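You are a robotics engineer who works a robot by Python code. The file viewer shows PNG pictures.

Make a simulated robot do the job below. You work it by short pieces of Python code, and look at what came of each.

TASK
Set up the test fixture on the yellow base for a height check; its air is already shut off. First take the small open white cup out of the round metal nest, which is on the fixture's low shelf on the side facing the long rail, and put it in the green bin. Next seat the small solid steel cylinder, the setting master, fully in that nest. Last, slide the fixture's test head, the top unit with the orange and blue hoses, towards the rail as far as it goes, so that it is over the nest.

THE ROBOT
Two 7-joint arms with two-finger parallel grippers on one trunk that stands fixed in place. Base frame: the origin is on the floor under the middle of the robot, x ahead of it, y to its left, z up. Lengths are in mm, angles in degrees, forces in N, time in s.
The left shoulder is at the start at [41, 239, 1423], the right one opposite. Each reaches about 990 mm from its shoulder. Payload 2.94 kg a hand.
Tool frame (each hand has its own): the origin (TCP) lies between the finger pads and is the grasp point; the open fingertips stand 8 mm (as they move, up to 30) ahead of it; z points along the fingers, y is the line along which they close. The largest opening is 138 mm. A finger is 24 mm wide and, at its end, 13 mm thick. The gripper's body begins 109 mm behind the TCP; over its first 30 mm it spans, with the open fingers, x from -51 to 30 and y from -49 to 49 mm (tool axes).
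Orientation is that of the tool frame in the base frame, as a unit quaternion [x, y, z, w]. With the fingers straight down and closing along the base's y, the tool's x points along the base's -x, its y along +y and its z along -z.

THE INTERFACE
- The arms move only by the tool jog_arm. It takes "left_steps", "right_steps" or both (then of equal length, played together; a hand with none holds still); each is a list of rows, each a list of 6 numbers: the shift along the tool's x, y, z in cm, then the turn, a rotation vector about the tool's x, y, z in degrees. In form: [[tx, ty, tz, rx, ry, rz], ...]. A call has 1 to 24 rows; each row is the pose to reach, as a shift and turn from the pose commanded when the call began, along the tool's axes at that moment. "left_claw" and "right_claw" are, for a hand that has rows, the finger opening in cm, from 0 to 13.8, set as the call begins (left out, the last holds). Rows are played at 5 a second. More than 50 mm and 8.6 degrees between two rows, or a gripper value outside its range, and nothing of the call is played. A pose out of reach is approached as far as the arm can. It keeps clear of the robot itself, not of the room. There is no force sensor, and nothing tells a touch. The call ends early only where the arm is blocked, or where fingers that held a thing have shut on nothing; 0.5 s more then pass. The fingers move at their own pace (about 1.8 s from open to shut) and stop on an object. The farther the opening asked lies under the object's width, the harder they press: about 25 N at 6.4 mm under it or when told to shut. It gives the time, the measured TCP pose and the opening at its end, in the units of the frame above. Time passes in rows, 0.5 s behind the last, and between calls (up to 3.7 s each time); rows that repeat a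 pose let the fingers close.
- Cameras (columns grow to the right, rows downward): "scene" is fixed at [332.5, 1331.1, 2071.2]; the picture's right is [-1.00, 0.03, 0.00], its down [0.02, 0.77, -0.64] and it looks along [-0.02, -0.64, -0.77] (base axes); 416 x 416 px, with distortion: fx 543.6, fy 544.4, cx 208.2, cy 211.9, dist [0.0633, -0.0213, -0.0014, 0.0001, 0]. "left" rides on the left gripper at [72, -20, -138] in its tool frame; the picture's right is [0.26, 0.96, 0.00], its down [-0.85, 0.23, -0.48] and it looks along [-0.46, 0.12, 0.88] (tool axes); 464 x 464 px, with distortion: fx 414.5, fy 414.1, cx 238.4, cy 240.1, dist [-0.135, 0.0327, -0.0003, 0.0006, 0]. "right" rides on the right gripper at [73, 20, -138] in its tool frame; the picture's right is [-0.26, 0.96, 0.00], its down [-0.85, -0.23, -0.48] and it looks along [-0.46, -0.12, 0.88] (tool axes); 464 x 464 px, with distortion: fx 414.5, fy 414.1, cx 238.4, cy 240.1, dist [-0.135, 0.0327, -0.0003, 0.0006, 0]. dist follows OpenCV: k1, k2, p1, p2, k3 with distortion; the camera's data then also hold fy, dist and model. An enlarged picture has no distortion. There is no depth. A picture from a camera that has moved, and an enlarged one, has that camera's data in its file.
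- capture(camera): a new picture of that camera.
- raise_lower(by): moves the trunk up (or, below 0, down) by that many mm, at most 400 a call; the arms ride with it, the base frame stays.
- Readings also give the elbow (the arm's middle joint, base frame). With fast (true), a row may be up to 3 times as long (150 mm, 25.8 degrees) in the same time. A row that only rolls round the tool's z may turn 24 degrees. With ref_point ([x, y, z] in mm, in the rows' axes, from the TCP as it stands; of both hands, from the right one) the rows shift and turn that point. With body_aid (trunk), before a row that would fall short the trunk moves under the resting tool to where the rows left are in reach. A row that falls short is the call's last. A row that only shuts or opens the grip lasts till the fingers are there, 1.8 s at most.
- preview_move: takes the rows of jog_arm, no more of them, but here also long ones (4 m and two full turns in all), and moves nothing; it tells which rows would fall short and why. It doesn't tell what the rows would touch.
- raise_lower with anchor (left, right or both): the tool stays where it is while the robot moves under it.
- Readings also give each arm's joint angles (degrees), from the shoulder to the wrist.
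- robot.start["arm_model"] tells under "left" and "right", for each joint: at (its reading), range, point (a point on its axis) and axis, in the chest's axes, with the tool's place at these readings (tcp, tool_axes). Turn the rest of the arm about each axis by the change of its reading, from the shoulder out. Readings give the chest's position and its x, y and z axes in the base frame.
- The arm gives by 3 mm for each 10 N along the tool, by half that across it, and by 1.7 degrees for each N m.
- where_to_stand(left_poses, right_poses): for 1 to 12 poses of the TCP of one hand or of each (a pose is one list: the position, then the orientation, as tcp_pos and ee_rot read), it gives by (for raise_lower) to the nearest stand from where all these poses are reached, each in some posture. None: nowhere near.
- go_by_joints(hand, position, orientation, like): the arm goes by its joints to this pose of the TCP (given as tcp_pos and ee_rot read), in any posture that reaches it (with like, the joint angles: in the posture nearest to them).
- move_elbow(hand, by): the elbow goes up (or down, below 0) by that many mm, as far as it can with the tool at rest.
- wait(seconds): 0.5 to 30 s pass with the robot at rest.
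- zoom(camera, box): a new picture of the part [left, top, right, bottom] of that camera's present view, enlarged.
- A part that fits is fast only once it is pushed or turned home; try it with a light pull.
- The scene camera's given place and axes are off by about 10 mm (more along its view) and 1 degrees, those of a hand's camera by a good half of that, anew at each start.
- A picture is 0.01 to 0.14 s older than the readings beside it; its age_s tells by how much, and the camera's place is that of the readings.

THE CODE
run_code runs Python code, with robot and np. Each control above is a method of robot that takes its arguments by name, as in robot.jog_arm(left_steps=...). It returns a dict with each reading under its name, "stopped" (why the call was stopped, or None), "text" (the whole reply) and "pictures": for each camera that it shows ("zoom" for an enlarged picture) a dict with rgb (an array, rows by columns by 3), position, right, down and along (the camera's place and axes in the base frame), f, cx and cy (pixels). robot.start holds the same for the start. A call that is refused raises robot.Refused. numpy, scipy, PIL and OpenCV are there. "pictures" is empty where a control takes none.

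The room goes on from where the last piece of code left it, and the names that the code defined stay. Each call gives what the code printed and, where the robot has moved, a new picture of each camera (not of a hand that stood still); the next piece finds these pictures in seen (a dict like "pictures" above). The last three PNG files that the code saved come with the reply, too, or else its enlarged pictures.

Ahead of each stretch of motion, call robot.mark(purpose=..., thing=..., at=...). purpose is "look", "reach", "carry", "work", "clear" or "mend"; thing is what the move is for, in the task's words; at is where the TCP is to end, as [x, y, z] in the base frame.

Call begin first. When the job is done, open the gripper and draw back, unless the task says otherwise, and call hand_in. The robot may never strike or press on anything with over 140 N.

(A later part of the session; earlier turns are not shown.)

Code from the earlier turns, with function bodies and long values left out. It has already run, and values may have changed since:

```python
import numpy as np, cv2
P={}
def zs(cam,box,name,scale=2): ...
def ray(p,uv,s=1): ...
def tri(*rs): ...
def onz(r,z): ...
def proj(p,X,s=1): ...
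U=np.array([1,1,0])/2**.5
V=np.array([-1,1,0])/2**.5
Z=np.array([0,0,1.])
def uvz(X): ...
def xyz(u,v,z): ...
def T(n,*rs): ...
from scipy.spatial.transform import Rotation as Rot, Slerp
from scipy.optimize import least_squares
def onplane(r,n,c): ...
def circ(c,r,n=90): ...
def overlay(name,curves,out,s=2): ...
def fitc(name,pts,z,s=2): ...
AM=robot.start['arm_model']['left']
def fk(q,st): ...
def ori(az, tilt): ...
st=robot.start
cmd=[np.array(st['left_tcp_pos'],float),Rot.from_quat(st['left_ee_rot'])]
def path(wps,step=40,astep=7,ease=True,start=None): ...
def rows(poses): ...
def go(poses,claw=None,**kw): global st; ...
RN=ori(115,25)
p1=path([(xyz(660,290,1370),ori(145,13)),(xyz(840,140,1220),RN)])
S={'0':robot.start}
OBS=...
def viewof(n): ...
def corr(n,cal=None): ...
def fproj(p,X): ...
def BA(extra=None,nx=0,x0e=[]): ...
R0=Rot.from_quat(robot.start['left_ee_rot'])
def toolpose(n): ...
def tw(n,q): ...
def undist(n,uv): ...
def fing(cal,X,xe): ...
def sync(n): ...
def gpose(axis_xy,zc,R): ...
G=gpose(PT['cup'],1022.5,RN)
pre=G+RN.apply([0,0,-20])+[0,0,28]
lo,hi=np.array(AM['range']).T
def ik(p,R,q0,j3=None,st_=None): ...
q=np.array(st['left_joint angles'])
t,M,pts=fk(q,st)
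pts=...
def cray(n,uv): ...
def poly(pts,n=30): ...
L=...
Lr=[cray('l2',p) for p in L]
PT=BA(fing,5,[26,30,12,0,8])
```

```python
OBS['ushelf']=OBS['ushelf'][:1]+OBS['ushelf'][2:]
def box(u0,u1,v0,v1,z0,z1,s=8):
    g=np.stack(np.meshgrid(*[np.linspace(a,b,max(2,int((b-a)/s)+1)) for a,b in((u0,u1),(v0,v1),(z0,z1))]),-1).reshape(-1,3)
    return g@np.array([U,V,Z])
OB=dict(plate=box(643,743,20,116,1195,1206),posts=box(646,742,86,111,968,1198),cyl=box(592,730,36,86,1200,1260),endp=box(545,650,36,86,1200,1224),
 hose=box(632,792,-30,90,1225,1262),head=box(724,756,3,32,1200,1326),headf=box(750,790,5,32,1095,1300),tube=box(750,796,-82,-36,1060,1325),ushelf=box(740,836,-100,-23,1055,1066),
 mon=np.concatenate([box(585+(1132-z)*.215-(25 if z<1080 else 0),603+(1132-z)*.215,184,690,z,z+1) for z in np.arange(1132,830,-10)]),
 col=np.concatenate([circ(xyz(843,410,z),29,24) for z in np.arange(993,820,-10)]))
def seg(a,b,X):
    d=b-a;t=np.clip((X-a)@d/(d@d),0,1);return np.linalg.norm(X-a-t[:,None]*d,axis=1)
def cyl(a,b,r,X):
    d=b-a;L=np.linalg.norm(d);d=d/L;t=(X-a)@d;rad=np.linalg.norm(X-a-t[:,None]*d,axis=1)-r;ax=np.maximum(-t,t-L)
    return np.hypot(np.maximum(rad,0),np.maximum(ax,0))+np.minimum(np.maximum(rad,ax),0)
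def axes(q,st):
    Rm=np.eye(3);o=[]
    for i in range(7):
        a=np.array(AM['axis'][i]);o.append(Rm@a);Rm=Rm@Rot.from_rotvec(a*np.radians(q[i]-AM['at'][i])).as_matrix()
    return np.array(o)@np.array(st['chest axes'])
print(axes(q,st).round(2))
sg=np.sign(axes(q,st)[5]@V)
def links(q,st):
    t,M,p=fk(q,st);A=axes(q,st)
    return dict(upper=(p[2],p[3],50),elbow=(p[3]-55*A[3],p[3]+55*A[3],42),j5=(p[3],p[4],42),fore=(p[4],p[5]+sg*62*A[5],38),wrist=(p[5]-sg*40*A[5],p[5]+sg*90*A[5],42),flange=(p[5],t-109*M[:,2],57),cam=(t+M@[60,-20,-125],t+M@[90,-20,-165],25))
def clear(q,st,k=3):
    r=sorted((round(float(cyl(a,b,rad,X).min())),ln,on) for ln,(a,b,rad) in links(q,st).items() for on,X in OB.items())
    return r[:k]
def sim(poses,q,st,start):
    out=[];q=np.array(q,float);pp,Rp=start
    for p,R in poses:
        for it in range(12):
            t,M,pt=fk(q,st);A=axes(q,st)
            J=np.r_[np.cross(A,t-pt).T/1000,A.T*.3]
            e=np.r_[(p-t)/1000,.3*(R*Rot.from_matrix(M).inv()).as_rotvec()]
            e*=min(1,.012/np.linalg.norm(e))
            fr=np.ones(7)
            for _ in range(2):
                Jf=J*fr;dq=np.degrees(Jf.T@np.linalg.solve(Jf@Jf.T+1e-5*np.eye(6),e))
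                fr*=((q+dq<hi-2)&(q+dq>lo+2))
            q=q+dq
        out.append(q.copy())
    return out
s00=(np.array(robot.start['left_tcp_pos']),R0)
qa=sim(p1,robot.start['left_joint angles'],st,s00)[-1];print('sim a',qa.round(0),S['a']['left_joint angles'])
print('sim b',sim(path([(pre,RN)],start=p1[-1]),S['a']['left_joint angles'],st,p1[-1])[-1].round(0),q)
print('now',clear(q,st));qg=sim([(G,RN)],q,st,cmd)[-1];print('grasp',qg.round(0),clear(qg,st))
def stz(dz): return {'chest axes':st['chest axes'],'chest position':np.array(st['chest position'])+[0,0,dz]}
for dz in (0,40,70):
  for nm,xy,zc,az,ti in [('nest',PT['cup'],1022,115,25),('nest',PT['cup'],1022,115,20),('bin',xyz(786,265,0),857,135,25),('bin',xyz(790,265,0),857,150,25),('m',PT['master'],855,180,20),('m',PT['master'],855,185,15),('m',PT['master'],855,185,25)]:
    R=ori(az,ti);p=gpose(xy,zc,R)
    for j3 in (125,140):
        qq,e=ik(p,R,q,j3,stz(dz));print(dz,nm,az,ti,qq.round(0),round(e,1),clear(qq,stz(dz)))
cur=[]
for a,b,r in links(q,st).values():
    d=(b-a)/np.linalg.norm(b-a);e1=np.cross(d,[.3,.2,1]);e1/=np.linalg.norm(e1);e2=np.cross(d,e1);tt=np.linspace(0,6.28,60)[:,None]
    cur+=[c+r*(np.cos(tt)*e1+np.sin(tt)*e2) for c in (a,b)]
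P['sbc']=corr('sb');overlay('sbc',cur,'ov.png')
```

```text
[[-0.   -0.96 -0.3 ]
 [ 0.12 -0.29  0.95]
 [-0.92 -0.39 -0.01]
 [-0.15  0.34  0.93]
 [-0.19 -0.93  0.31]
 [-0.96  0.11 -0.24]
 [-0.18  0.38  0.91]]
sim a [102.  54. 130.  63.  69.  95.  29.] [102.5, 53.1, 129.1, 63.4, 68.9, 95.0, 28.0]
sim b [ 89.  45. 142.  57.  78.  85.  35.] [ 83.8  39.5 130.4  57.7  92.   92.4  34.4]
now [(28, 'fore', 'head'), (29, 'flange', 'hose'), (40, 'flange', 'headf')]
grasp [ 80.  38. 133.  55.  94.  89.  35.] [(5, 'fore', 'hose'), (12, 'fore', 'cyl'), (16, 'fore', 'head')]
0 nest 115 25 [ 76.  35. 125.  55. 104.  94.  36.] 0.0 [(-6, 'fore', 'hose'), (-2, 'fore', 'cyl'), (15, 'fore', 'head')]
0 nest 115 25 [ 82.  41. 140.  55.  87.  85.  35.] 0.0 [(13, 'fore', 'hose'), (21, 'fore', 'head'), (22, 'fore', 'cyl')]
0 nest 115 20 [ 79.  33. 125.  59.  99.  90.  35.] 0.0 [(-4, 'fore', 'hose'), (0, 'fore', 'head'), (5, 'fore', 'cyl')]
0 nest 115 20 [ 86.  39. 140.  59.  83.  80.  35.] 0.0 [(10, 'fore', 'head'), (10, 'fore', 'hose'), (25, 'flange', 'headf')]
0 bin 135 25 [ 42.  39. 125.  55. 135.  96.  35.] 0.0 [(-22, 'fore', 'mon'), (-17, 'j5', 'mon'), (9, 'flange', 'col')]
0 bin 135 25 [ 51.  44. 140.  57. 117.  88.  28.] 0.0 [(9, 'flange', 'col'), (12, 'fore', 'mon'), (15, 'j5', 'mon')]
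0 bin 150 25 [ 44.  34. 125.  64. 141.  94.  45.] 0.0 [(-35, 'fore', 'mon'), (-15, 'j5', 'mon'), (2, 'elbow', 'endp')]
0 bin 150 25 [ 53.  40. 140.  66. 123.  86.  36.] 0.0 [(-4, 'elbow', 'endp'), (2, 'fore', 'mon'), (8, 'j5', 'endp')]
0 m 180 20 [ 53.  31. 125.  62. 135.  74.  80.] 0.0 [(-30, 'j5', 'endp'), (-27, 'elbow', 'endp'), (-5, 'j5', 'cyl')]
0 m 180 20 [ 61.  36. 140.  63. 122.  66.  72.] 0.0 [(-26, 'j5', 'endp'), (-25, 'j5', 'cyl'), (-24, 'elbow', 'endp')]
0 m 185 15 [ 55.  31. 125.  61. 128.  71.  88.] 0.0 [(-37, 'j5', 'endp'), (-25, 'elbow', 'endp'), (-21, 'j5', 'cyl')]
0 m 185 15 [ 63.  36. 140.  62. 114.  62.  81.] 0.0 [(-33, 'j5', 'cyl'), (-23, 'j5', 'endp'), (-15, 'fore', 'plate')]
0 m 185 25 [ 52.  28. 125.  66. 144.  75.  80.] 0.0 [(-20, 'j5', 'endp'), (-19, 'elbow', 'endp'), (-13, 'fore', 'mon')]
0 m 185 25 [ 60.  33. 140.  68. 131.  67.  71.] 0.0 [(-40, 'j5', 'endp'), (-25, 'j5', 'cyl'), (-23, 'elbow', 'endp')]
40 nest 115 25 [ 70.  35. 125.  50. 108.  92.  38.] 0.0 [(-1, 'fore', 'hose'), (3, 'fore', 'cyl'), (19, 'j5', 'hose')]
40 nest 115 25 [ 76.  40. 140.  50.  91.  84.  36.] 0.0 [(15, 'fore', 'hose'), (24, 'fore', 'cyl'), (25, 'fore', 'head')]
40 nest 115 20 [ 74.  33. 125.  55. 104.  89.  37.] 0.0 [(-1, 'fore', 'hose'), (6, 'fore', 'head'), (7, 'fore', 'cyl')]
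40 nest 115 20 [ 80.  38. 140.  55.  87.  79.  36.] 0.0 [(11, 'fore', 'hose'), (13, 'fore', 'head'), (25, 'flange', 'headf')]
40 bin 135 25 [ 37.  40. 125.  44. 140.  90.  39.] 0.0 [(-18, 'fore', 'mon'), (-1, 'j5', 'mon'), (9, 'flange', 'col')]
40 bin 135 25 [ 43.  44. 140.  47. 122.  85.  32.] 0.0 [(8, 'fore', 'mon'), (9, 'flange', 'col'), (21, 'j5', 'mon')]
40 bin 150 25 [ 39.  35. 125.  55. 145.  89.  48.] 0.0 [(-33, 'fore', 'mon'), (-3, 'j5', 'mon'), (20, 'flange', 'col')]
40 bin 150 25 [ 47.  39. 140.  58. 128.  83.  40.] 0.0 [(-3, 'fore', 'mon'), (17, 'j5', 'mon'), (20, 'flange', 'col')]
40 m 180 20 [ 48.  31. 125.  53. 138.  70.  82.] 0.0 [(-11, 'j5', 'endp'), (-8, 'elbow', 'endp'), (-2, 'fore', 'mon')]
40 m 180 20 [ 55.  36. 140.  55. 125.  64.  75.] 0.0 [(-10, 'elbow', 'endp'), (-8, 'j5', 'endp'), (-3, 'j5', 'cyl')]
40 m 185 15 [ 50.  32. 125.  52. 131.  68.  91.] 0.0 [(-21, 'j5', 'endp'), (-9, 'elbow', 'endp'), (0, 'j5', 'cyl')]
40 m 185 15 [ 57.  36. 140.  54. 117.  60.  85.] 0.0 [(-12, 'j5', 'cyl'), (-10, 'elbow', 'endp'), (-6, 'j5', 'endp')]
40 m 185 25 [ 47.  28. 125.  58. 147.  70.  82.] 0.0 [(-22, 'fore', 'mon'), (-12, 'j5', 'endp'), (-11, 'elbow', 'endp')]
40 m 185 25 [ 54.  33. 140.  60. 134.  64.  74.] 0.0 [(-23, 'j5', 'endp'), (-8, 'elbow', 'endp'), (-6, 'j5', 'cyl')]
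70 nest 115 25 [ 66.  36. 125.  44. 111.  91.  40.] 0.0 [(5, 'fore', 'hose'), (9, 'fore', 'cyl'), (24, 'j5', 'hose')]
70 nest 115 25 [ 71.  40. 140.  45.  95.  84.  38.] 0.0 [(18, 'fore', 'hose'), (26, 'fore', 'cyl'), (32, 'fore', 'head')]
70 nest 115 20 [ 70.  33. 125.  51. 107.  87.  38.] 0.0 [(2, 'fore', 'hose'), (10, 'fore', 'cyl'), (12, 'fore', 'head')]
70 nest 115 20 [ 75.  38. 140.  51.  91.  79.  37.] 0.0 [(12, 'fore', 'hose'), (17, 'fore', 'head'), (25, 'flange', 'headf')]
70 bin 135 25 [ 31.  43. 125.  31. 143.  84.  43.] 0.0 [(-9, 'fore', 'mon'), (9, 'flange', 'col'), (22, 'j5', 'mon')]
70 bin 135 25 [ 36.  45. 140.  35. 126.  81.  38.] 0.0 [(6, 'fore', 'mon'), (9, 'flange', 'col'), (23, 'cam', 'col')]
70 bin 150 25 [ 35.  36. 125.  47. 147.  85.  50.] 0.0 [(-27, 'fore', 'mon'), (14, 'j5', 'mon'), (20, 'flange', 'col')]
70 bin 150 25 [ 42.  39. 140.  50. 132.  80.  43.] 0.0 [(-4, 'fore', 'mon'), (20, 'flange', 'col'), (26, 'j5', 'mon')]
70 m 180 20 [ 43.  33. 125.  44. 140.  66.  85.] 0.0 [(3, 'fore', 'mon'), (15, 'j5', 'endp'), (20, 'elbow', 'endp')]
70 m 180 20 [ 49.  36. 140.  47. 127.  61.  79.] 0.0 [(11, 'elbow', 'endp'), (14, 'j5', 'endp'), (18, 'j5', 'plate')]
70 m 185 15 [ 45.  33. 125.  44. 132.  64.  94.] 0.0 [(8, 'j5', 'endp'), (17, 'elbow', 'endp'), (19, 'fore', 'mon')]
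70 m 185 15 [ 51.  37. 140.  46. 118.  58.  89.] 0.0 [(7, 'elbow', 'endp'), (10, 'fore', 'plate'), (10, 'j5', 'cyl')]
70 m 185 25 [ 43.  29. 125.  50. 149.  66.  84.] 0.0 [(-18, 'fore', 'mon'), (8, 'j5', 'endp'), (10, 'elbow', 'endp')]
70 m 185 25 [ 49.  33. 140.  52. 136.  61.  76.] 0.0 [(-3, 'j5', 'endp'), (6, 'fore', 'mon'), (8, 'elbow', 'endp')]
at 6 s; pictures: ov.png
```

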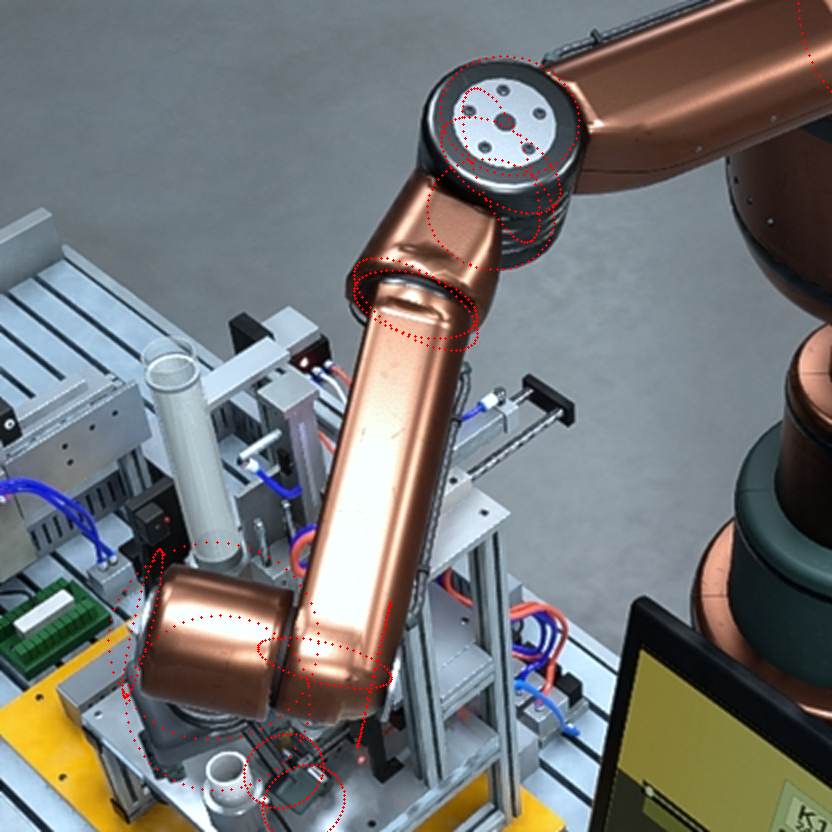

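```python
for br,q0 in dict(B1=[55,74,-70,53,120,-70,-82],B2=[60,74,-100,50,-30,67,80]).items():
  for nm,xy,zc,az,ti in [('nest',PT['cup'],1022,115,25),('bin',xyz(786,255,0),857,150,25),('m',PT['master'],855,185,20),('m',PT['master'],855,200,25),('head',xyz(710,18,0),1330,135,10),('head',xyz(795,18,0),1330,135,10)]:
    R=ori(az,ti);p=gpose(xy,zc,R)
    for j3 in (-45,-75,-105):
        qq,e=ik(p,R,np.array(q0,float),j3);print(br,nm,az,ti,qq.round(0),round(e,1),clear(qq,st))
```

```text
B1 nest 115 25 [ 46.  72. -45.  55. 109. -78. -79.] 0.0 [(12, 'fore', 'hose'), (30, 'wrist', 'hose'), (33, 'flange', 'headf')]
B1 nest 115 25 [ 60.  75. -75.  52. 128. -70. -85.] 0.0 [(21, 'fore', 'hose'), (33, 'flange', 'headf'), (35, 'flange', 'hose')]
B1 nest 115 25 [  74.   73. -105.   48.  149.  -66.  -94.] 0.0 [(29, 'fore', 'hose'), (33, 'flange', 'headf'), (35, 'flange', 'hose')]
B1 bin 150 25 [  7.  84. -45.  68. 131. -40. -73.] 0.0 [(30, 'flange', 'col'), (55, 'fore', 'mon'), (61, 'cam', 'col')]
B1 bin 150 25 [ 27.  87. -75.  64. 153. -37. -85.] 0.0 [(30, 'flange', 'col'), (61, 'cam', 'col'), (64, 'cam', 'mon')]
B1 bin 150 25 [ 43.  87. -99.  64. 164. -35. -90.] 7.1 [(36, 'flange', 'col'), (63, 'cam', 'col'), (65, 'cam', 'mon')]
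B1 m 185 20 [ 16.  76. -45.  68.  92. -38.  -7.] 0.0 [(43, 'fore', 'mon'), (67, 'fore', 'posts'), (68, 'j5', 'mon')]
B1 m 185 20 [ 33.  81. -75.  68. 109. -28. -11.] 0.0 [(65, 'fore', 'posts'), (68, 'wrist', 'posts'), (70, 'fore', 'mon')]
B1 m 185 20 [  52.   80. -105.   64.  136.  -22.  -26.] 0.0 [(64, 'fore', 'posts'), (67, 'wrist', 'posts'), (71, 'fore', 'plate')]
B1 m 200 25 [ 10.  78. -45.  76.  71. -30.  28.] 0.0 [(12, 'fore', 'mon'), (52, 'wrist', 'posts'), (57, 'wrist', 'mon')]
B1 m 200 25 [ 27.  84. -75.  77.  77. -18.  35.] 0.0 [(29, 'fore', 'mon'), (54, 'wrist', 'mon'), (59, 'wrist', 'posts')]
B1 m 200 25 [  46.   84. -105.   77.   77.   -8.   45.] 0.0 [(36, 'fore', 'mon'), (54, 'wrist', 'mon'), (63, 'cam', 'mon')]
B1 head 135 10 [ 66. 100. -45. 103. 112. -95. -20.] 0.0 [(126, 'flange', 'head'), (139, 'flange', 'tube'), (145, 'cam', 'head')]
B1 head 135 10 [ 92. 102. -75. 104. 114. -91. -22.] 0.0 [(126, 'flange', 'head'), (139, 'flange', 'tube'), (145, 'cam', 'head')]
B1 head 135 10 [ 119.  102. -105.  104.  116.  -87.  -23.] 0.0 [(126, 'flange', 'head'), (139, 'flange', 'tube'), (145, 'cam', 'head')]
B1 head 135 10 [  69.   90.  -45.   83.  104. -102.  -30.] 0.0 [(125, 'flange', 'head'), (138, 'flange', 'tube'), (143, 'cam', 'head')]
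B1 head 135 10 [ 90.  93. -75.  83. 111. -94. -33.] 0.0 [(125, 'flange', 'head'), (138, 'flange', 'tube'), (143, 'cam', 'head')]
B1 head 135 10 [ 113.   93. -105.   83.  118.  -87.  -36.] 0.0 [(125, 'flange', 'head'), (138, 'flange', 'tube'), (143, 'cam', 'head')]
B2 nest 115 25 [ 45.  67. -45.  28. -70.  83.  78.] 0.0 [(33, 'flange', 'headf'), (35, 'flange', 'hose'), (56, 'wrist', 'hose')]
B2 nest 115 25 [ 52.  71. -75.  31. -45.  76.  75.] 0.0 [(33, 'flange', 'headf'), (35, 'flange', 'hose'), (57, 'wrist', 'hose')]
B2 nest 115 25 [  62.   73. -105.   35.  -22.   70.   70.] 0.0 [(33, 'flange', 'headf'), (35, 'flange', 'hose'), (60, 'wrist', 'hose')]
B2 bin 150 25 [  1.  79. -45.  51. -33.  46.  83.] 0.0 [(7, 'fore', 'mon'), (30, 'flange', 'col'), (61, 'cam', 'col')]
B2 bin 150 25 [ 14.  85. -75.  56.  -8.  40.  72.] 0.0 [(21, 'fore', 'mon'), (30, 'flange', 'col'), (56, 'wrist', 'mon')]
B2 bin 150 25 [  32.   87. -105.   62.   15.   37.   59.] 0.0 [(28, 'fore', 'mon'), (30, 'flange', 'col'), (48, 'wrist', 'mon')]
B2 m 185 20 [ 16.  73. -45.  43. -64.  42. 139.] 0.0 [(35, 'fore', 'mon'), (49, 'j5', 'mon'), (74, 'wrist', 'col')]
B2 m 185 20 [ 27.  78. -75.  47. -38.  33. 131.] 0.0 [(58, 'fore', 'mon'), (75, 'wrist', 'col'), (80, 'j5', 'mon')]
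B2 m 185 20 [  41.   80. -105.   52.  -10.   27.  118.] 0.0 [(70, 'fore', 'mon'), (79, 'wrist', 'col'), (86, 'flange', 'col')]
B2 m 200 25 [ 12.  76. -45.  53. -72.  31. 164.] 0.0 [(33, 'fore', 'mon'), (61, 'j5', 'mon'), (63, 'cam', 'mon')]
B2 m 200 25 [ 25.  81. -75.  56. -47.  21. 155.] 0.0 [(51, 'fore', 'mon'), (63, 'cam', 'mon'), (81, 'flange', 'posts')]
B2 m 200 25 [  41.   83. -105.   63.  -10.   12.  132.] 0.0 [(52, 'fore', 'mon'), (63, 'cam', 'mon'), (79, 'wrist', 'mon')]
B2 head 135 10 [ 62.  97. -45.  81. -73.  98. 140.] 0.0 [(126, 'flange', 'head'), (139, 'flange', 'tube'), (145, 'cam', 'head')]
B2 head 135 10 [ 86. 100. -75.  82. -68.  93. 138.] 0.0 [(126, 'flange', 'head'), (139, 'flange', 'tube'), (145, 'cam', 'head')]
B2 head 135 10 [ 111.  101. -105.   83.  -64.   89.  136.] 0.0 [(126, 'flange', 'head'), (139, 'flange', 'tube'), (145, 'cam', 'head')]
B2 head 135 10 [ 68.  87. -45.  59. -84. 104. 127.] 0.0 [(126, 'flange', 'head'), (138, 'flange', 'tube'), (143, 'cam', 'head')]
B2 head 135 10 [ 86.  91. -75.  60. -71.  96. 126.] 0.0 [(126, 'flange', 'head'), (138, 'flange', 'tube'), (143, 'cam', 'head')]
B2 head 135 10 [ 105.   91. -105.   61.  -61.   90.  123.] 0.0 [(126, 'flange', 'head'), (138, 'flange', 'tube'), (143, 'cam', 'head')]
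at 6 s; pictures: none, as the robot has not moved
```

```python
from scipy.optimize import minimize
import time
AP=np.array(AM['point']);AX=np.array(AM['axis']);AX/=np.linalg.norm(AX,axis=1)[:,None];AT=np.array(AM['at'])
KK=[np.cross(np.eye(3),a) for a in AX]
def fkb(Q):
    n=len(Q);Rm=np.tile(np.array(st['chest axes']).T,(n,1,1));t=np.tile(np.array(st['chest position'],float),(n,1));pts=[]
    for i in range(7):
        th=np.radians(Q[:,i]-AT[i])[:,None,None];Ri=np.eye(3)+np.sin(th)*KK[i]+(1-np.cos(th))*KK[i]@KK[i]
        pts.append(Rm@AP[i]+t)
        t=np.einsum('nij,nj->ni',Rm,AP[i]-Ri@AP[i])+t;Rm=Rm@Ri
    return Rm@np.array(AM['tcp'])+t,Rm@np.array(AM['tool_axes']).T,np.stack(pts,1)
print(fkb(q[None])[0],fk(q,st)[0])
RNm=RN.as_matrix();via=xyz(850,170,1200)
def ang(A,B): return np.degrees(np.arccos(np.clip((np.trace(A.T@B)-1)/2,-1,1)))
def ev(x):
    Q=np.linspace(x[:7],x[7:],25);t,M,p=fkb(Q)
    dev=seg(t[0],t[-1],t).max();sink=min(t[0,2],t[-1,2])-t[:,2].min()
    L=np.linalg.norm(np.diff(t,axis=0),axis=1).sum()
    c=L+np.hypot(np.linalg.norm(t[0]-via),5*ang(M[0],RNm))+np.hypot(np.linalg.norm(t[-1]-via),5*ang(M[-1],RNm))
    pen=max(0,dev-175)+max(0,sink-30)+max(0,1230-t[:,2].min())+max(0,200-(t@V).min())+max(0,1280-p[:,3:,2].min())
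    return c,pen,dev,t,M,p
rng=np.random.default_rng(0);res={}
for br,qe,b5,b6 in [('B1',[70,80,-70,60,110,-50,-60],(60,150),(-100,-15)),('B2',[70,80,-70,50,-50,50,80],(-110,60),(15,100))]:
    best=None;t0=time.time()
    for k in range(6):
        bd=[(20,150),(20,130),(115,135),(25,130),(-100,155),(15,105),(-160,160)]+[(0,150),(20,130),(-110,-60),(25,130),b5,b6,(-165,165)]
        x0=np.clip(np.r_[[100,60,129,63,69,80,28],qe]+rng.normal(0,12,14),*np.array(bd).T)
        s=minimize(lambda x:(lambda e:e[0]+10*e[1])(ev(x)),x0,bounds=bd,method='SLSQP',options=dict(maxiter=100))
        if best is None or s.fun<best.fun: best=s
    c,pen,dev,t,M,p=ev(best.x);res[br]=best.x
    print(br,best.x.round(0),round(c),round(pen),round(dev),time.time()-t0)
    for i in range(0,25,4): print('   ',uvz(t[i]),'z',uvz(100*M[i][:,2]),'x',uvz(100*M[i][:,0]),'elb',uvz(p[i,3]),clear(np.linspace(best.x[:7],best.x[7:],25)[i],st,1))
    print(ang(M[0],RNm),ang(M[-1],RNm))
```

```text
[[ 582.12158808  629.79163919 1083.01013413]] [ 582.12158808  629.79163919 1083.01013413]
B1 [ 63.  54. 115.  25. 155.  19.  21.  51.  72. -60.  25.  60. -15. -35.] 1551 0 175 1.5676567554473877
    [1162.9  282.5 1268.3] z [ 94.6  13.  -29.8] x [-7.9 98.1 17.8] elb [ 573.1  169.6 1338.2] [(55, 'elbow', 'cyl')]
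    [1167.3  317.5 1344.6] z [ 93.4  33.1 -13.6] x [-1.1 40.8 91.3] elb [ 574.2  185.2 1354.8] [(89, 'upper', 'cyl')]
    [1172.   304.6 1415.3] z [93.6 32.8 12.4] x [  7.1 -52.5  84.8] elb [ 574.6  193.3 1367. ] [(98, 'elbow', 'cyl')]
    [1178.4  253.5 1440.1] z [95.8 11.6 26.4] x [ 11.1 -99.3   3.2] elb [ 574.4  197.8 1372.1] [(90, 'elbow', 'cyl')]
    [1182.7  207.3 1398.6] z [ 98.1 -12.2  14.9] x [  5.1 -58.  -81.3] elb [ 573.3  203.  1369.3] [(104, 'elbow', 'hose')]
    [1177.7  212.3 1311.9] z [ 97.6 -16.6 -14.3] x [ -7.8  34.6 -93.5] elb [ 570.7  213.3 1360.6] [(95, 'elbow', 'cyl')]
    [1158.3  282.8 1230. ] z [ 92.3   4.7 -38.3] x [-14.4  96.3 -22.9] elb [ 565.7  231.2 1349.9] [(115, 'fore', 'hose')]
85.32764326266779 80.9994535618112
B2 [ 66.  44. 115.  33. 155.  15.  22.  46.  72. -60.  25.  60.  19. -33.] 1423 0 129 1.3263733386993408
    [1160.7  200.  1238.5] z [ 94.4  13.7 -30. ] x [-10.3  98.7  12.8] elb [ 568.4  100.1 1323.5] [(1, 'elbow', 'cyl')]
    [1171.4  231.1 1320.6] z [ 94.8  27.  -17.2] x [ 2.3 47.8 87.8] elb [ 573.3  130.7 1336.1] [(42, 'elbow', 'cyl')]
    [1173.6  244.8 1375.9] z [93.9 34.4  1.6] x [ 14.4 -43.7  88.8] elb [ 575.1  153.5 1346. ] [(63, 'upper', 'cyl')]
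    [1172.5  245.  1410.4] z [93.  29.3 22.2] x [ 26.9 -95.4  13.3] elb [ 574.7  171.9 1350.1] [(56, 'elbow', 'cyl')]
    [1171.   229.9 1417.8] z [93.4 10.4 34.1] x [ 33.1 -61.  -72. ] elb [ 572.5  190.5 1347.5] [(79, 'elbow', 'hose')]
    [1168.6  210.6 1381.1] z [ 95.2 -14.2  27.2] x [ 30.2  28.  -91.1] elb [ 567.8  214.  1340.3] [(84, 'elbow', 'cyl')]
    [1157.9  219.4 1292.4] z [ 95.6 -29.3  -0.6] x [ 27.8  91.4 -29.6] elb [ 559.6  244.6 1333.1] [(128, 'fore', 'plate')]
85.38558272697311 91.04219118885055
at 6 s; pictures: none, as the robot has not moved
```

```python
B=np.array([U,V,Z])
# better hose points from scene + side view
Lr=[cray('a2',p) for p in poly([(0,541),(60,541),(120,552),(325,640),(400,645),(470,625),(525,575),(553,500),(540,455),(500,432),(470,410)],15)]
hp=[]
for uv in [(600,320),(570,370),(535,402),(480,420),(420,432),(370,450),(335,480),(332,520),(360,540)]:
    r=cray('s4',uv);b=min((tri(r,x) for x in Lr),key=lambda a:a[1][0]);print(uv,uvz(b[0]),b[1]);hp.append(uvz(b[0]))
h=poly([(638,-24,1249),(637,16,1254),(641,38,1252),(650,55,1250),(665,66,1250)]+hp,5)@B
OB['hose']=np.concatenate([h+6*d for d in (Z,V,U,(Z+V)*.71,(U+V)*.71)])
OB['cyl']=np.concatenate([box(592,720,48,74,1224,1246),box(595,625,55,68,1246,1258),box(650,730,36,86,1206,1226),box(718,730,36,86,1206,1245),box(688,700,20,66,1246,1272)])
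for az in (105,115,125,135):
  for ti in (25,30,35,40):
    R=ori(az,ti);p=gpose(PT['cup'],1022,R);o=[]
    for j3 in (127,133):
        qq,e=ik(p,R,q,j3);o.append((round(e),round(qq[3]),clear(qq,st,2)))
    print(az,ti,o)
```

```text
(600, 320) [ 691.4   66.3 1243.5] [4.2, 4.2]
(570, 370) [ 712.1   83.2 1250.7] [0.1, 0.1]
(535, 402) [ 727.9   86.  1251.6] [0.0, 0.0]
(480, 420) [ 745.    82.4 1254.9] [0.1, 0.1]
(420, 432) [ 762.1   76.8 1259.1] [0.1, 0.1]
(370, 450) [ 775.1   70.6 1257.4] [0.2, 0.2]
(335, 480) [ 784.7   64.6 1247.7] [0.0, 0.0]
(332, 520) [ 782.4   55.2 1221.3] [0.0, 0.0]
(360, 540) [ 783.1   68.9 1224. ] [0.0, 0.0]
105 25 [(0, 44, [(4, 'fore', 'hose'), (5, 'fore', 'cyl')]), (0, 44, [(11, 'fore', 'hose'), (15, 'fore', 'cyl')])]
105 30 [(0, 32, [(10, 'fore', 'hose'), (11, 'elbow', 'cyl')]), (0, 32, [(15, 'fore', 'hose'), (18, 'j5', 'cyl')])]
105 35 [(5, 20, [(31, 'fore', 'hose'), (37, 'elbow', 'cyl')]), (5, 20, [(32, 'fore', 'hose'), (34, 'elbow', 'cyl')])]
105 40 [(12, 20, [(36, 'elbow', 'endp'), (37, 'j5', 'plate')]), (12, 20, [(39, 'elbow', 'cyl'), (39, 'elbow', 'endp')])]
115 25 [(0, 55, [(1, 'fore', 'cyl'), (1, 'fore', 'hose')]), (0, 55, [(9, 'fore', 'hose'), (13, 'fore', 'cyl')])]
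115 30 [(0, 50, [(-1, 'fore', 'cyl'), (0, 'fore', 'hose')]), (0, 50, [(9, 'fore', 'hose'), (10, 'fore', 'cyl')])]
115 35 [(0, 43, [(3, 'elbow', 'cyl'), (4, 'fore', 'hose')]), (0, 43, [(10, 'fore', 'hose'), (12, 'fore', 'cyl')])]
115 40 [(0, 31, [(19, 'elbow', 'endp'), (21, 'elbow', 'cyl')]), (0, 32, [(15, 'elbow', 'cyl'), (25, 'fore', 'hose')])]
125 25 [(0, 64, [(-3, 'fore', 'cyl'), (-2, 'fore', 'hose')]), (0, 64, [(7, 'fore', 'hose'), (9, 'fore', 'cyl')])]
125 30 [(0, 61, [(-8, 'fore', 'cyl'), (-4, 'fore', 'hose')]), (0, 61, [(5, 'fore', 'cyl'), (5, 'fore', 'hose')])]
125 35 [(0, 57, [(-7, 'fore', 'cyl'), (-5, 'fore', 'hose')]), (0, 58, [(2, 'fore', 'cyl'), (4, 'fore', 'hose')])]
125 40 [(0, 53, [(-8, 'j5', 'cyl'), (-4, 'j5', 'hose')]), (0, 54, [(5, 'fore', 'hose'), (5, 'j5', 'hose')])]
135 25 [(0, 71, [(-9, 'fore', 'cyl'), (-5, 'fore', 'hose')]), (0, 71, [(3, 'fore', 'hose'), (4, 'fore', 'cyl')])]
135 30 [(0, 70, [(-14, 'fore', 'cyl'), (-8, 'fore', 'hose')]), (0, 70, [(0, 'fore', 'cyl'), (1, 'fore', 'hose')])]
135 35 [(0, 68, [(-13, 'fore', 'cyl'), (-9, 'fore', 'hose')]), (0, 69, [(-4, 'fore', 'cyl'), (-1, 'fore', 'hose')])]
135 40 [(0, 66, [(-16, 'j5', 'cyl'), (-15, 'fore', 'hose')]), (0, 66, [(-2, 'fore', 'cyl'), (-1, 'fore', 'hose')])]
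at 6 s; pictures: none, as the robot has not moved
```

```python
OB['hose']=OB['hose'][::2]
def scan(xys,zc,azs,tis,dzs,j3s=(124,132)):
    out=[]
    for xy in xys:
     for az in azs:
      for ti in tis:
        R=ori(az,ti);p=gpose(xy,zc,R);qq=q
        for dz in dzs:
            cs=[];ok=True
            for j3 in j3s:
                qq,e=ik(p,R,np.r_[qq[:3],50,qq[4:]],j3,stz(dz))
                if e>.3 or qq[3]<24: ok=False;break
                cs+=clear(qq,stz(dz),2)
            if not ok: break
            out.append((min(cs),uvz(xy)[:2],az,ti,dz,qq.round(0)))
    out.sort(key=lambda a:-a[0][0])
    for o in out[:10]: print(o)
    print()
scan([PT['cup']],1022,(105,115,125),(22,26,30),(30,60,80,100,120,140,160),(128,133))
scan([xyz(795,235,0),xyz(800,260,0)],857,(130,145,160,180),(10,18,25),(30,50,70,90,110,130))
scan([PT['master']],855,(180,195),(12,20,26),(70,90,100,110,120,130,145))
```

```text
((34, 'flange', 'headf'), array([851.8,  18.9]), 125, 30, 140, array([ 56.,  39., 133.,  32., 118.,  83.,  49.]))
((27, 'flange', 'headf'), array([851.8,  18.9]), 125, 26, 160, array([ 55.,  38., 133.,  30., 115.,  78.,  51.]))
((24, 'fore', 'hose'), array([851.8,  18.9]), 115, 30, 80, array([ 61.,  42., 133.,  32., 109.,  89.,  43.]))
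((23, 'fore', 'hose'), array([851.8,  18.9]), 115, 26, 100, array([ 62.,  40., 133.,  35., 107.,  86.,  42.]))
((23, 'fore', 'hose'), array([851.8,  18.9]), 125, 26, 140, array([ 60.,  36., 133.,  39., 114.,  81.,  47.]))
((22, 'flange', 'headf'), array([851.8,  18.9]), 125, 22, 160, array([ 59.,  35., 133.,  37., 111.,  77.,  50.]))
((22, 'fore', 'hose'), array([851.8,  18.9]), 125, 30, 120, array([ 60.,  37., 133.,  40., 116.,  85.,  46.]))
((21, 'fore', 'hose'), array([851.8,  18.9]), 115, 22, 120, array([ 63.,  38., 133.,  36., 105.,  82.,  43.]))
((19, 'fore', 'hose'), array([851.8,  18.9]), 105, 22, 80, array([ 66.,  41., 133.,  33.,  98.,  86.,  37.]))
((18, 'fore', 'hose'), array([851.8,  18.9]), 125, 22, 140, array([ 63.,  34., 133.,  44., 110.,  79.,  47.]))

((29, 'fore', 'mon'), array([800., 260.]), 145, 10, 130, array([ 35.,  40., 132.,  28., 124.,  65.,  59.]))
((28, 'fore', 'mon'), array([795., 235.]), 130, 10, 110, array([ 42.,  37., 132.,  40., 120.,  70.,  41.]))
((24, 'fore', 'mon'), array([795., 235.]), 145, 10, 130, array([ 40.,  35., 132.,  39., 124.,  66.,  55.]))
((23, 'fore', 'mon'), array([795., 235.]), 130, 10, 90, array([ 46.,  35., 132.,  48., 119.,  72.,  37.]))
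((22, 'fore', 'mon'), array([800., 260.]), 145, 10, 110, array([ 40.,  37., 132.,  40., 123.,  69.,  53.]))
((19, 'fore', 'mon'), array([795., 235.]), 145, 10, 110, array([ 44.,  33., 132.,  47., 123.,  69.,  51.]))
((19, 'fore', 'mon'), array([800., 260.]), 160, 10, 130, array([ 39.,  36., 132.,  39., 127.,  65.,  67.]))
((17, 'fore', 'mon'), array([800., 260.]), 145, 10, 90, array([ 44.,  36., 132.,  48., 122.,  71.,  49.]))
((15, 'fore', 'mon'), array([795., 235.]), 160, 10, 130, array([ 42.,  32., 132.,  46., 127.,  65.,  65.]))
((15, 'cam', 'col'), array([800., 260.]), 130, 10, 70, array([ 46.,  38., 132.,  48., 118.,  74.,  36.]))

((33, 'fore', 'plate'), array([870.3, 203.4]), 195, 12, 100, array([ 43.,  38., 132.,  31., 119.,  55., 111.]))
((20, 'fore', 'plate'), array([870.3, 203.4]), 195, 12, 90, array([ 46.,  36., 132.,  37., 120.,  57., 108.]))
((19, 'j5', 'plate'), array([870.3, 203.4]), 180, 12, 70, array([ 47.,  38., 132.,  38., 120.,  62.,  93.]))
((11, 'fore', 'mon'), array([870.3, 203.4]), 180, 20, 100, array([ 40.,  37., 132.,  32., 134.,  58.,  87.]))
((11, 'fore', 'mon'), array([870.3, 203.4]), 195, 20, 130, array([ 38.,  35., 132.,  30., 135.,  50., 102.]))
((7, 'fore', 'mon'), array([870.3, 203.4]), 180, 20, 90, array([ 42.,  36., 132.,  38., 134.,  60.,  85.]))
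((7, 'fore', 'mon'), array([870.3, 203.4]), 195, 20, 120, array([ 41.,  33., 132.,  36., 136.,  52., 100.]))
((4, 'fore', 'mon'), array([870.3, 203.4]), 195, 20, 110, array([ 43.,  32., 132.,  41., 136.,  54.,  98.]))
((2, 'fore', 'mon'), array([870.3, 203.4]), 180, 20, 70, array([ 46.,  34., 132.,  46., 134.,  64.,  82.]))
((1, 'fore', 'mon'), array([870.3, 203.4]), 195, 20, 100, array([ 45.,  31., 132.,  45., 136.,  56.,  96.]))
at 6 s; pictures: none, as the robot has not moved
```

```python
def ev2(x,qs,qe):
    L=0;pen=0;devs=[]
    for a,b in ((qs,x),(x,qe)):
        t,M,p=fkb(np.linspace(a,b,17))
        dev=seg(t[0],t[-1],t).max();sink=min(t[0,2],t[-1,2])-t[:,2].min();devs.append((round(dev),round(sink)))
        an=np.degrees(np.arccos(np.clip((np.einsum('nij,nij->n',M[1:],M[:-1])-1)/2,-1,1))).sum()
        L+=np.linalg.norm(np.diff(t,axis=0),axis=1).sum()+1.5*an
        pen+=max(0,dev-165)+max(0,sink-25)+max(0,170-(t@V).min())+max(0,1340-p[:,3:,2].min())
    return L,pen,devs
plans={}
for vz in ((840,190,1200),(830,230,1230)):
  Wp=xyz(*vz)
  qs,e=ik(Wp,RN,q,130);print(vz,qs.round(0),e)
  for br,q0 in dict(B1=[55,74,-70,53,120,-70,-82],B2=[60,74,-100,50,-30,67,80]).items():
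    qe,e=ik(Wp,RN,np.array(q0,float),-75);best=None
    for k in range(8):
        bd=[(0,150),(20,130),(-110,135),(22,130),(-150,150),(-100,100),(-165,165)]
        s=minimize(lambda x:(lambda e:e[0]+10*e[1])(ev2(x,qs,qe)),np.clip((qs+qe)/2+rng.normal(0,30,7),*np.array(bd).T),bounds=bd,method='SLSQP')
        if best is None or s.fun<best.fun: best=s
    print(br,'mid',best.x.round(0),'end',qe.round(0),round(e,1),ev2(best.x,qs,qe));plans[vz,br]=(qs,best.x,qe)
    for qq in np.r_[np.linspace(qs,best.x,6),np.linspace(best.x,qe,6)[1:]]:
        t,M,p=fk(qq,st);print('   ',uvz(t),'z',uvz(100*M[:,2]),'x',uvz(100*M[:,0]),'elb',uvz(p[3]),clear(qq,st,1))
```

```text
(840, 190, 1200) [ 97.  58. 130.  59.  70.  96.  26.] 0.0001274842456860654
B1 mid [  0.  88.  21.  22. 150. -18. -50.] end [ 65.  96. -75.  57. 132. -86. -91.] 0.0 (np.float64(2154.340519149955), 0, [(165, 15), (164, 0)])
    [ 840.  190. 1200.] z [-14.5 -39.7 -90.6] x [ 31.   85.2 -42.3] elb [ 567.6  124.9 1503. ] [(140, 'flange', 'hose')]
    [ 899.7  498.7 1222. ] z [ 17.8  31.9 -93.1] x [39.2 84.5 36.4] elb [ 575.4  191.8 1435.6] [(148, 'elbow', 'cyl')]
    [ 933.3  674.7 1383.7] z [ 34.8  84.1 -41.5] x [54.8 17.7 81.8] elb [ 561.4  259.5 1393.7] [(182, 'upper', 'endp')]
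    [ 996.5  674.5 1507.2] z [57.6 80.3 15.1] x [ 67.7 -57.2  46.3] elb [ 535.9  319.4 1375.4] [(198, 'upper', 'mon')]
    [1053.9  615.9 1479.9] z [84.7 43.5 30.5] x [ 52.1 -79.1 -32.2] elb [ 506.6  367.9 1375.3] [(188, 'elbow', 'mon')]
    [1036.4  616.2 1358.5] z [99.3 11.2  4.2] x [  9.1 -47.5 -87.5] elb [ 478.1  404.8 1388.5] [(212, 'elbow', 'mon')]
    [1073.7  437.3 1348.8] z [ 95.4 -28.8  -8.9] x [-13.4 -14.2 -98.1] elb [ 498.2  380.  1398.8] [(217, 'elbow', 'mon')]
    [1055.6  291.8 1317.4] z [ 76.2 -57.2 -30.5] x [-18.7  25.6 -94.8] elb [ 512.6  358.9 1414.4] [(231, 'elbow', 'mon')]
    [ 999.3  201.  1272.7] z [ 47.8 -68.  -55.7] x [ -8.7  59.4 -80. ] elb [ 521.4  342.7 1433.6] [(220, 'flange', 'hose')]
    [ 923.   170.1 1228.9] z [ 16.2 -60.7 -77.8] x [ 10.2  79.5 -59.8] elb [ 525.   332.2 1454.5] [(169, 'flange', 'hose')]
    [ 840.  190. 1200.] z [-14.5 -39.7 -90.6] x [ 31.   85.2 -42.3] elb [ 523.8  327.4 1475.2] [(140, 'flange', 'hose')]
B2 mid [  4.  98. -80.  22. 124. 100.  65.] end [ 54.  93. -75.  38. -42.  91.  69.] 0.0 (np.float64(1897.1621121671242), 0, [(163, 0), (92, 0)])
    [ 840.  190. 1200.] z [-14.5 -39.7 -90.6] x [ 31.   85.2 -42.3] elb [ 567.6  124.9 1503. ] [(140, 'flange', 'hose')]
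    [ 801.7  514.2 1314.4] z [-14.1  36.3 -92.1] x [-3.1 92.8 37.1] elb [ 572.3  199.8 1454.2] [(173, 'elbow', 'cyl')]
    [ 768.2  606.8 1509.3] z [-34.8  88.7 -30.5] x [ 0.3 32.6 94.5] elb [ 561.2  257.9 1425. ] [(189, 'elbow', 'cyl')]
    [ 793.4  570.5 1601.7] z [-37.2  75.9  53.5] x [ 36.7 -40.9  83.6] elb [ 542.2  307.8 1401.3] [(202, 'elbow', 'mon')]
    [ 817.5  550.  1597.3] z [-5.4 13.  99. ] x [ 69.6 -70.6  13.1] elb [ 510.6  362.8 1389.1] [(198, 'elbow', 'mon')]
    [ 814.7  552.2 1592.4] z [ 42.4 -51.   74.8] x [ 66.9 -38.  -63.9] elb [ 467.2  416.3 1410. ] [(208, 'wrist', 'mon')]
    [ 879.5  428.8 1512.4] z [ 46.  -76.5  45. ] x [ 38.4 -28.5 -87.8] elb [ 481.6  400.5 1408. ] [(211, 'fore', 'mon')]
    [ 896.1  308.1 1421. ] z [ 32.6 -94.1   9. ] x [ 14.9  -4.3 -98.8] elb [ 495.7  383.1 1410. ] [(216, 'fore', 'mon')]
    [ 876.   218.2 1329.7] z [  9.9 -95.2 -29. ] x [  5.5  29.6 -95.4] elb [ 508.8  364.7 1416.1] [(227, 'elbow', 'mon')]
    [ 847.   178.3 1250.5] z [ -9.5 -75.9 -64.4] x [ 12.9  63.2 -76.4] elb [ 520.4  345.9 1426.4] [(189, 'flange', 'hose')]
    [ 840.  190. 1200.] z [-14.5 -39.7 -90.6] x [ 31.   85.2 -42.3] elb [ 529.7  327.3 1440.8] [(140, 'flange', 'hose')]
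(830, 230, 1230) [102.  64. 130.  57.  63.  96.  25.] 0.0001990205710586668
B1 mid [  0.  96.  12.  22. 150.  -6. -46.] end [ 66. 100. -75.  56. 133. -90. -94.] 0.0 (np.float64(2241.132768190056), np.float64(0.00040341081086125996), [(165, 14), (165, 0)])
    [ 830.  230. 1230.] z [-14.5 -39.7 -90.6] x [ 31.   85.2 -42.3] elb [ 560.1  159.3 1528.8] [(182, 'flange', 'hose')]
    [ 860.3  550.5 1260.3] z [ 12.5  32.8 -93.6] x [33.5 87.5 35.1] elb [ 566.3  223.5 1464.9] [(191, 'elbow', 'cyl')]
    [ 871.   726.9 1444.1] z [ 22.7  88.4 -40.9] x [52.6 24.2 81.5] elb [ 550.9  285.8 1428.8] [(216, 'upper', 'endp')]
    [ 936.8  718.9 1589.1] z [43.5 87.9 19.4] x [ 75.3 -47.4  45.8] elb [ 526.3  337.3 1416.4] [(240, 'upper', 'endp')]
    [1015.7  658.6 1572. ] z [74.5 55.3 37.4] x [ 66.6 -65.4 -35.9] elb [ 500.6  375.4 1420.2] [(231, 'elbow', 'mon')]
    [1022.4  667.7 1458.8] z [94.6 29.9 12.6] x [ 22.1 -31.1 -92.4] elb [ 477.6  401.5 1434.3] [(260, 'elbow', 'mon')]
    [1071.6  503.9 1423.9] z [ 99.3 -10.3  -5.1] x [ -5.5  -3.5 -99.8] elb [ 490.9  384.8 1439.3] [(263, 'elbow', 'mon')]
    [1062.7  363.1 1370.3] z [ 85.5 -42.2 -30.2] x [-16.8  32.6 -93. ] elb [ 500.9  369.9 1448.3] [(267, 'elbow', 'mon')]
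    [1007.7  267.2 1310.1] z [ 57.6 -58.4 -57.2] x [-10.5  64.1 -76.1] elb [ 507.5  357.8 1460.3] [(274, 'flange', 'hose')]
    [ 924.3  224.7 1258.6] z [ 22.2 -56.7 -79.4] x [  8.2  82.2 -56.4] elb [ 510.7  348.9 1473.9] [(217, 'flange', 'hose')]
    [ 830.  230. 1230.] z [-14.5 -39.7 -90.6] x [ 31.   85.2 -42.3] elb [ 510.6  343.6 1488.2] [(182, 'flange', 'hose')]
B2 mid [  0.  97. -79.  22. 130. 100.  65.] end [ 53.  97. -75.  37. -41.  95.  66.] 0.0 (np.float64(1900.790912591528), 0, [(165, 0), (103, 0)])
    [ 830.  230. 1230.] z [-14.5 -39.7 -90.6] x [ 31.   85.2 -42.3] elb [ 560.1  159.3 1528.8] [(182, 'flange', 'hose')]
    [ 770.6  550.  1334.5] z [-17.7  34.7 -92.1] x [-8.3 92.7 36.5] elb [ 564.4  223.7 1475.3] [(205, 'elbow', 'cyl')]
    [ 736.7  632.7 1531.7] z [-40.1  86.3 -30.7] x [-3.6 32.1 94.7] elb [ 554.5  273.2 1441.6] [(213, 'elbow', 'cyl')]
    [ 775.1  587.5 1617.7] z [-41.   74.4  52.9] x [ 36.2 -40.   84.2] elb [ 537.4  317.1 1412. ] [(214, 'elbow', 'mon')]
    [ 805.9  569.4 1601. ] z [-6.6 14.9 98.7] x [ 71.1 -68.7  15.1] elb [ 506.4  369.1 1393.2] [(203, 'elbow', 'mon')]
    [ 801.3  576.5 1594.3] z [ 42.8 -46.5  77.5] x [ 69.2 -38.3 -61.2] elb [ 462.   421.9 1408.9] [(201, 'wrist', 'mon')]
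    [ 869.2  449.6 1524.9] z [ 46.9 -74.1  48.1] x [ 41.9 -29.4 -85.9] elb [ 476.8  405.8 1410.9] [(212, 'wrist', 'mon')]
    [ 887.8  328.1 1441.6] z [ 33.8 -93.4  11.8] x [ 19.   -5.4 -98. ] elb [ 490.3  389.3 1416.8] [(225, 'fore', 'mon')]
    [ 868.9  240.9 1355.3] z [ 11.5 -95.5 -27.3] x [  9.5  28.4 -95.4] elb [ 502.   373.  1426.5] [(240, 'elbow', 'mon')]
    [ 839.9  207.5 1278.7] z [ -8.1 -76.6 -63.8] x [ 15.5  62.3 -76.7] elb [ 511.4  357.4 1439.8] [(226, 'flange', 'hose')]
    [ 830.  230. 1230.] z [-14.5 -39.7 -90.6] x [ 31.   85.2 -42.3] elb [ 518.1  343.3 1456. ] [(182, 'flange', 'hose')]
at 6 s; pictures: none, as the robot has not moved
```

```python
def ev3(x):
    c,pen,dev,t,M,p=ev(x)
    pen+=max(0,130-np.linalg.norm(p[:,3]-xyz(600,70,1250),axis=1).min())+max(0,130-np.linalg.norm(p[:,4]-xyz(700,86,1250),axis=1).min())
    return c,pen,dev,t,M,p
best=None
for k in range(12):
    bd=[(20,150),(20,130),(124,132),(40,130),(20,125),(28,105),(-160,160)]+[(0,150),(20,130),(-110,-65),(28,130),(-90,40),(25,100),(-165,165)]
    x0=np.clip(np.r_[[100,60,129,63,69,50,28],[70,80,-70,50,-20,50,60]]+rng.normal(0,15,14),*np.array(bd).T)
    s=minimize(lambda x:(lambda e:e[0]+10*e[1])(ev3(x)),x0,bounds=bd,method='SLSQP',options=dict(maxiter=150))
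    if best is None or s.fun<best.fun: best=s
x=best.x;c,pen,dev,t,M,p=ev3(x);print(x.round(0),round(c),round(pen),round(dev))
for i in range(0,25,4): print('   ',uvz(t[i]),'z',uvz(100*M[i][:,2]),'x',uvz(100*M[i][:,0]),'elb',uvz(p[i,3]),clear(np.linspace(x[:7],x[7:],25)[i],st,1))
Rs=Rot.from_matrix(M[0]);Re=Rot.from_matrix(M[-1])
out=path([(xyz(880,110,1160),RN),(t[0],Rs)],step=42,astep=7.5);print(len(out))
for qq in sim(out,q,st,cmd)[::2]: print(qq.round(0),clear(qq,st,1))
back=path([(xyz(880,110,1160),RN),(pre,RN),(G,RN)],start=(t[-1],Re));print()
for qq in sim(back,x[7:],st,cmd)[::2]: print(qq.round(0),clear(qq,st,1))
print(robot.preview_move(left_steps=rows(out))['text'])
```

```text
[ 78.  48. 124.  40. 125.  28.  27.  54.  96. -65.  28.  40.  25.   3.] 2081 0 175
    [1147.4  200.2 1259.3] z [ 87.4   7.9 -47.9] x [ 1.1 98.3 18.2] elb [ 575.9   91.4 1389.9] [(62, 'j5', 'head')]
    [1130.9  374.  1398.6] z [ 82.6  49.2 -27.5] x [-0.9 50.  86.6] elb [ 579.7  147.7 1406.8] [(103, 'elbow', 'cyl')]
    [1086.7  466.6 1559.9] z [69.7 70.5 13. ] x [ 14.4 -31.5  93.8] elb [ 575.9  192.7 1424.8] [(159, 'upper', 'cyl')]
    [1047.1  465.3 1699.2] z [58.5 58.9 55.8] x [ 47.1 -80.7  35.7] elb [ 568.1  228.9 1439. ] [(176, 'elbow', 'cyl')]
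    [1040.4  400.7 1763. ] z [60.1 21.3 77.1] x [ 71.9 -56.6 -40.4] elb [ 557.7  262.1 1447.6] [(213, 'elbow', 'cyl')]
    [1068.2  346.  1721.5] z [ 76.1 -16.   62.9] x [ 64.9  20.6 -73.3] elb [ 543.   297.6 1452.5] [(236, 'elbow', 'cyl')]
    [1093.8  380.4 1597.7] z [ 94.6 -24.9  20.6] x [ 31.2  87.1 -37.9] elb [ 520.9  337.8 1459.1] [(266, 'elbow', 'mon')]
15
[ 84.  41. 129.  58.  91.  94.  34.] [(36, 'flange', 'hose')]
[ 85.  49. 126.  50.  89.  99.  35.] [(77, 'flange', 'hose')]
[ 89.  49. 122.  56.  91.  92.  31.] [(110, 'flange', 'hose')]
[ 93.  47. 120.  64.  97.  81.  26.] [(127, 'j5', 'head')]
[ 93.  45. 119.  68. 105.  70.  23.] [(124, 'j5', 'head')]
[ 91.  43. 120.  66. 115.  56.  20.] [(104, 'j5', 'head')]
[ 84.  44. 123.  54. 125.  40.  21.] [(71, 'fore', 'head')]
[ 78.  48. 124.  40. 125.  28.  27.] [(63, 'j5', 'head')]

[ 45. 101. -59.  37.  43.  22.   1.] [(279, 'elbow', 'mon')]
[ 35. 110. -62.  53.  43.  23.   9.] [(318, 'upper', 'endp')]
[ 29. 114. -63.  57.  27.  29.  28.] [(326, 'upper', 'endp')]
[ 24. 113. -57.  55.   7.  38.  45.] [(299, 'flange', 'hose')]
[ 26. 108. -52.  51. -16.  50.  60.] [(254, 'flange', 'hose')]
[ 36. 101. -53.  45. -35.  63.  69.] [(207, 'flange', 'hose')]
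[ 46.  93. -57.  38. -46.  76.  72.] [(158, 'flange', 'hose')]
[ 55.  82. -63.  26. -53.  89.  71.] [(108, 'flange', 'hose')]
[ 54.  77. -65.  28. -54.  88.  74.] [(55, 'flange', 'hose')]
[ 52.  73. -64.  32. -54.  81.  78.] [(35, 'flange', 'hose')]
[ 49.  69. -64.  30. -54.  79.  76.] [(34, 'flange', 'headf')]
every row is in reach
at 6 s; pictures: scene
```

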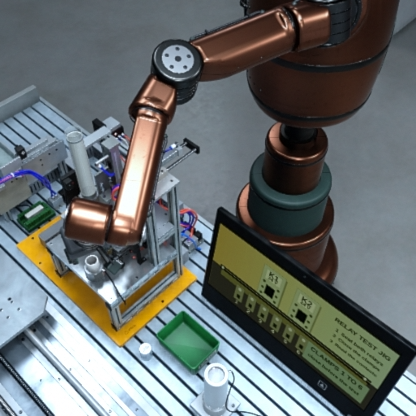

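```python
Wp=xyz(840,190,1200)
robot.mark(purpose='mend',thing='elbow to the outside, clear of the fixture',at=Wp.tolist())
go(path([(Wp,RN)],step=42))
sync('c0')
q=np.array(st['left_joint angles'])
RN=ori(118,25)
We=xyz(848,170,1180)
qe,e=ik(We,RN,np.array([60,90,-90,40,-30,85,70.]),-90);best=None
def ev2(x,qs,qe):
    L=0;pen=0;devs=[]
    for a,b in ((qs,x),(x,qe)):
        t,M,p=fkb(np.linspace(a,b,17))
        dev=seg(t[0],t[-1],t).max();sink=min(t[0,2],t[-1,2])-t[:,2].min();devs.append((round(dev),round(sink)))
        an=np.degrees(np.arccos(np.clip((np.einsum('nij,nij->n',M[1:],M[:-1])-1)/2,-1,1))).sum()
        L+=np.linalg.norm(np.diff(t,axis=0),axis=1).sum()+1.5*an
        pen+=max(0,dev-155)+max(0,sink-20)+max(0,155-(t@V).min())+max(0,1340-p[:,3:,2].min())
    return L,pen,devs
for k in range(12):
    bd=[(0,150),(20,125),(-120,135),(20,130),(-150,150),(-95,95),(-165,165)]
    s=minimize(lambda x:(lambda e:e[0]+10*e[1])(ev2(x,q,qe)),np.clip((q+qe)/2+rng.normal(0,30,7),*np.array(bd).T),bounds=bd,method='SLSQP')
    if best is None or s.fun<best.fun: best=s
qm=best.x;print(qm.round(0),qe.round(0),e,ev2(qm,q,qe))
for qq in np.r_[np.linspace(q,qm,6),np.linspace(qm,qe,6)[1:]]:
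    t,M,p=fk(qq,st);print('   ',uvz(t),'z',uvz(100*M[:,2]),'elb',uvz(p[3]),clear(qq,st,1))
zs('left',[170,60,330,220],'cc1')
```

```text
stopped None
time: 7.7
left_tcp_pos: [460.8, 730.7, 1200.5]
left_ee_rot: [0.527, 0.822, -0.115, 0.185]
left_gripper_width: 55.7
left_joint angles: [89.7, 53.5, 120.1, 59.4, 83.8, 104.7, 23.2]
left_elbow: [329.5, 482.3, 1465.1]
right_tcp_pos: [511.2, 0.8, 1372.1]
right_ee_rot: [0.0, 1.0, 0.0, -0.001]
right_gripper_width: 138.1
right_joint angles: [103.5, 37.9, -66.9, 76.5, -74.6, 104.3, -116.5]
right_elbow: [392.0, -311.7, 1537.8]
left joints allow a turn about the tool's z of: [200.0, -140.0]
trunk travel left (down, up): [-561.0, 173.0]
chest position: [2.7, 1.3, 1391.1]
chest axes: [[1.0, 0.0, -0.0084], [0.0, 1.0, -0.0004], [0.0084, 0.0004, 1.0]]
uvz [ 842.5  190.8 1200.5] err [1.2 2.4 0.5] [-0.2  -0.15  0.37] elbow uvz [ 574.   108.  1465.1]
sync [ 461.2  729.2 1200.2] diff [1.6 0.9 0.2] [-0.2  -0.09  0.31]
[  27.   95. -101.   20.  124.   95.   67.] [ 61.  92. -90.  40. -34.  85.  71.] 2.427082033988981e-05 (np.float64(1794.375297951553), 0, [(111, 0), (105, 0)])
    [ 842.1  191.5 1201.7] z [-14.2 -40.  -90.5] elb [ 574.   107.  1464.6] [(143, 'flange', 'hose')]
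    [ 839.1  454.  1349.2] z [ -7.5  41.  -90.9] elb [ 576.6  174.2 1444.2] [(157, 'elbow', 'cyl')]
    [ 826.7  521.8 1524.2] z [-22.5  93.8 -26.4] elb [ 570.4  222.8 1428.3] [(164, 'elbow', 'cyl')]
    [ 847.5  494.8 1600.3] z [-25.6  78.4  56.6] elb [ 558.5  268.  1407.1] [(188, 'elbow', 'cyl')]
    [ 867.6  487.4 1596.8] z [ 1.1 13.1 99.1] elb [ 534.1  324.3 1391.1] [(195, 'elbow', 'mon')]
    [ 867.3  505.4 1587.7] z [ 44.7 -49.9  74.2] elb [ 493.7  386.2 1403.2] [(222, 'fore', 'mon')]
    [ 923.2  384.2 1509.6] z [ 48.9 -75.8  43.2] elb [ 503.9  372.5 1407.3] [(221, 'fore', 'mon')]
    [ 932.6  270.9 1416.5] z [ 36.8 -92.8   6.2] elb [ 513.2  358.6 1413.7] [(226, 'fore', 'mon')]
    [ 905.9  189.3 1321.5] z [ 15.2 -93.6 -31.8] elb [ 521.6  344.7 1422.3] [(231, 'elbow', 'mon')]
    [ 867.9  155.4 1237.7] z [ -4.8 -75.1 -65.9] elb [ 528.6  331.1 1433.1] [(167, 'flange', 'hose')]
    [ 848.  170. 1180.] z [-12.4 -40.4 -90.6] elb [ 534.2  318.1 1445.8] [(118, 'flange', 'hose')]
at 8 s; pictures: scene, left, cc1.png
```

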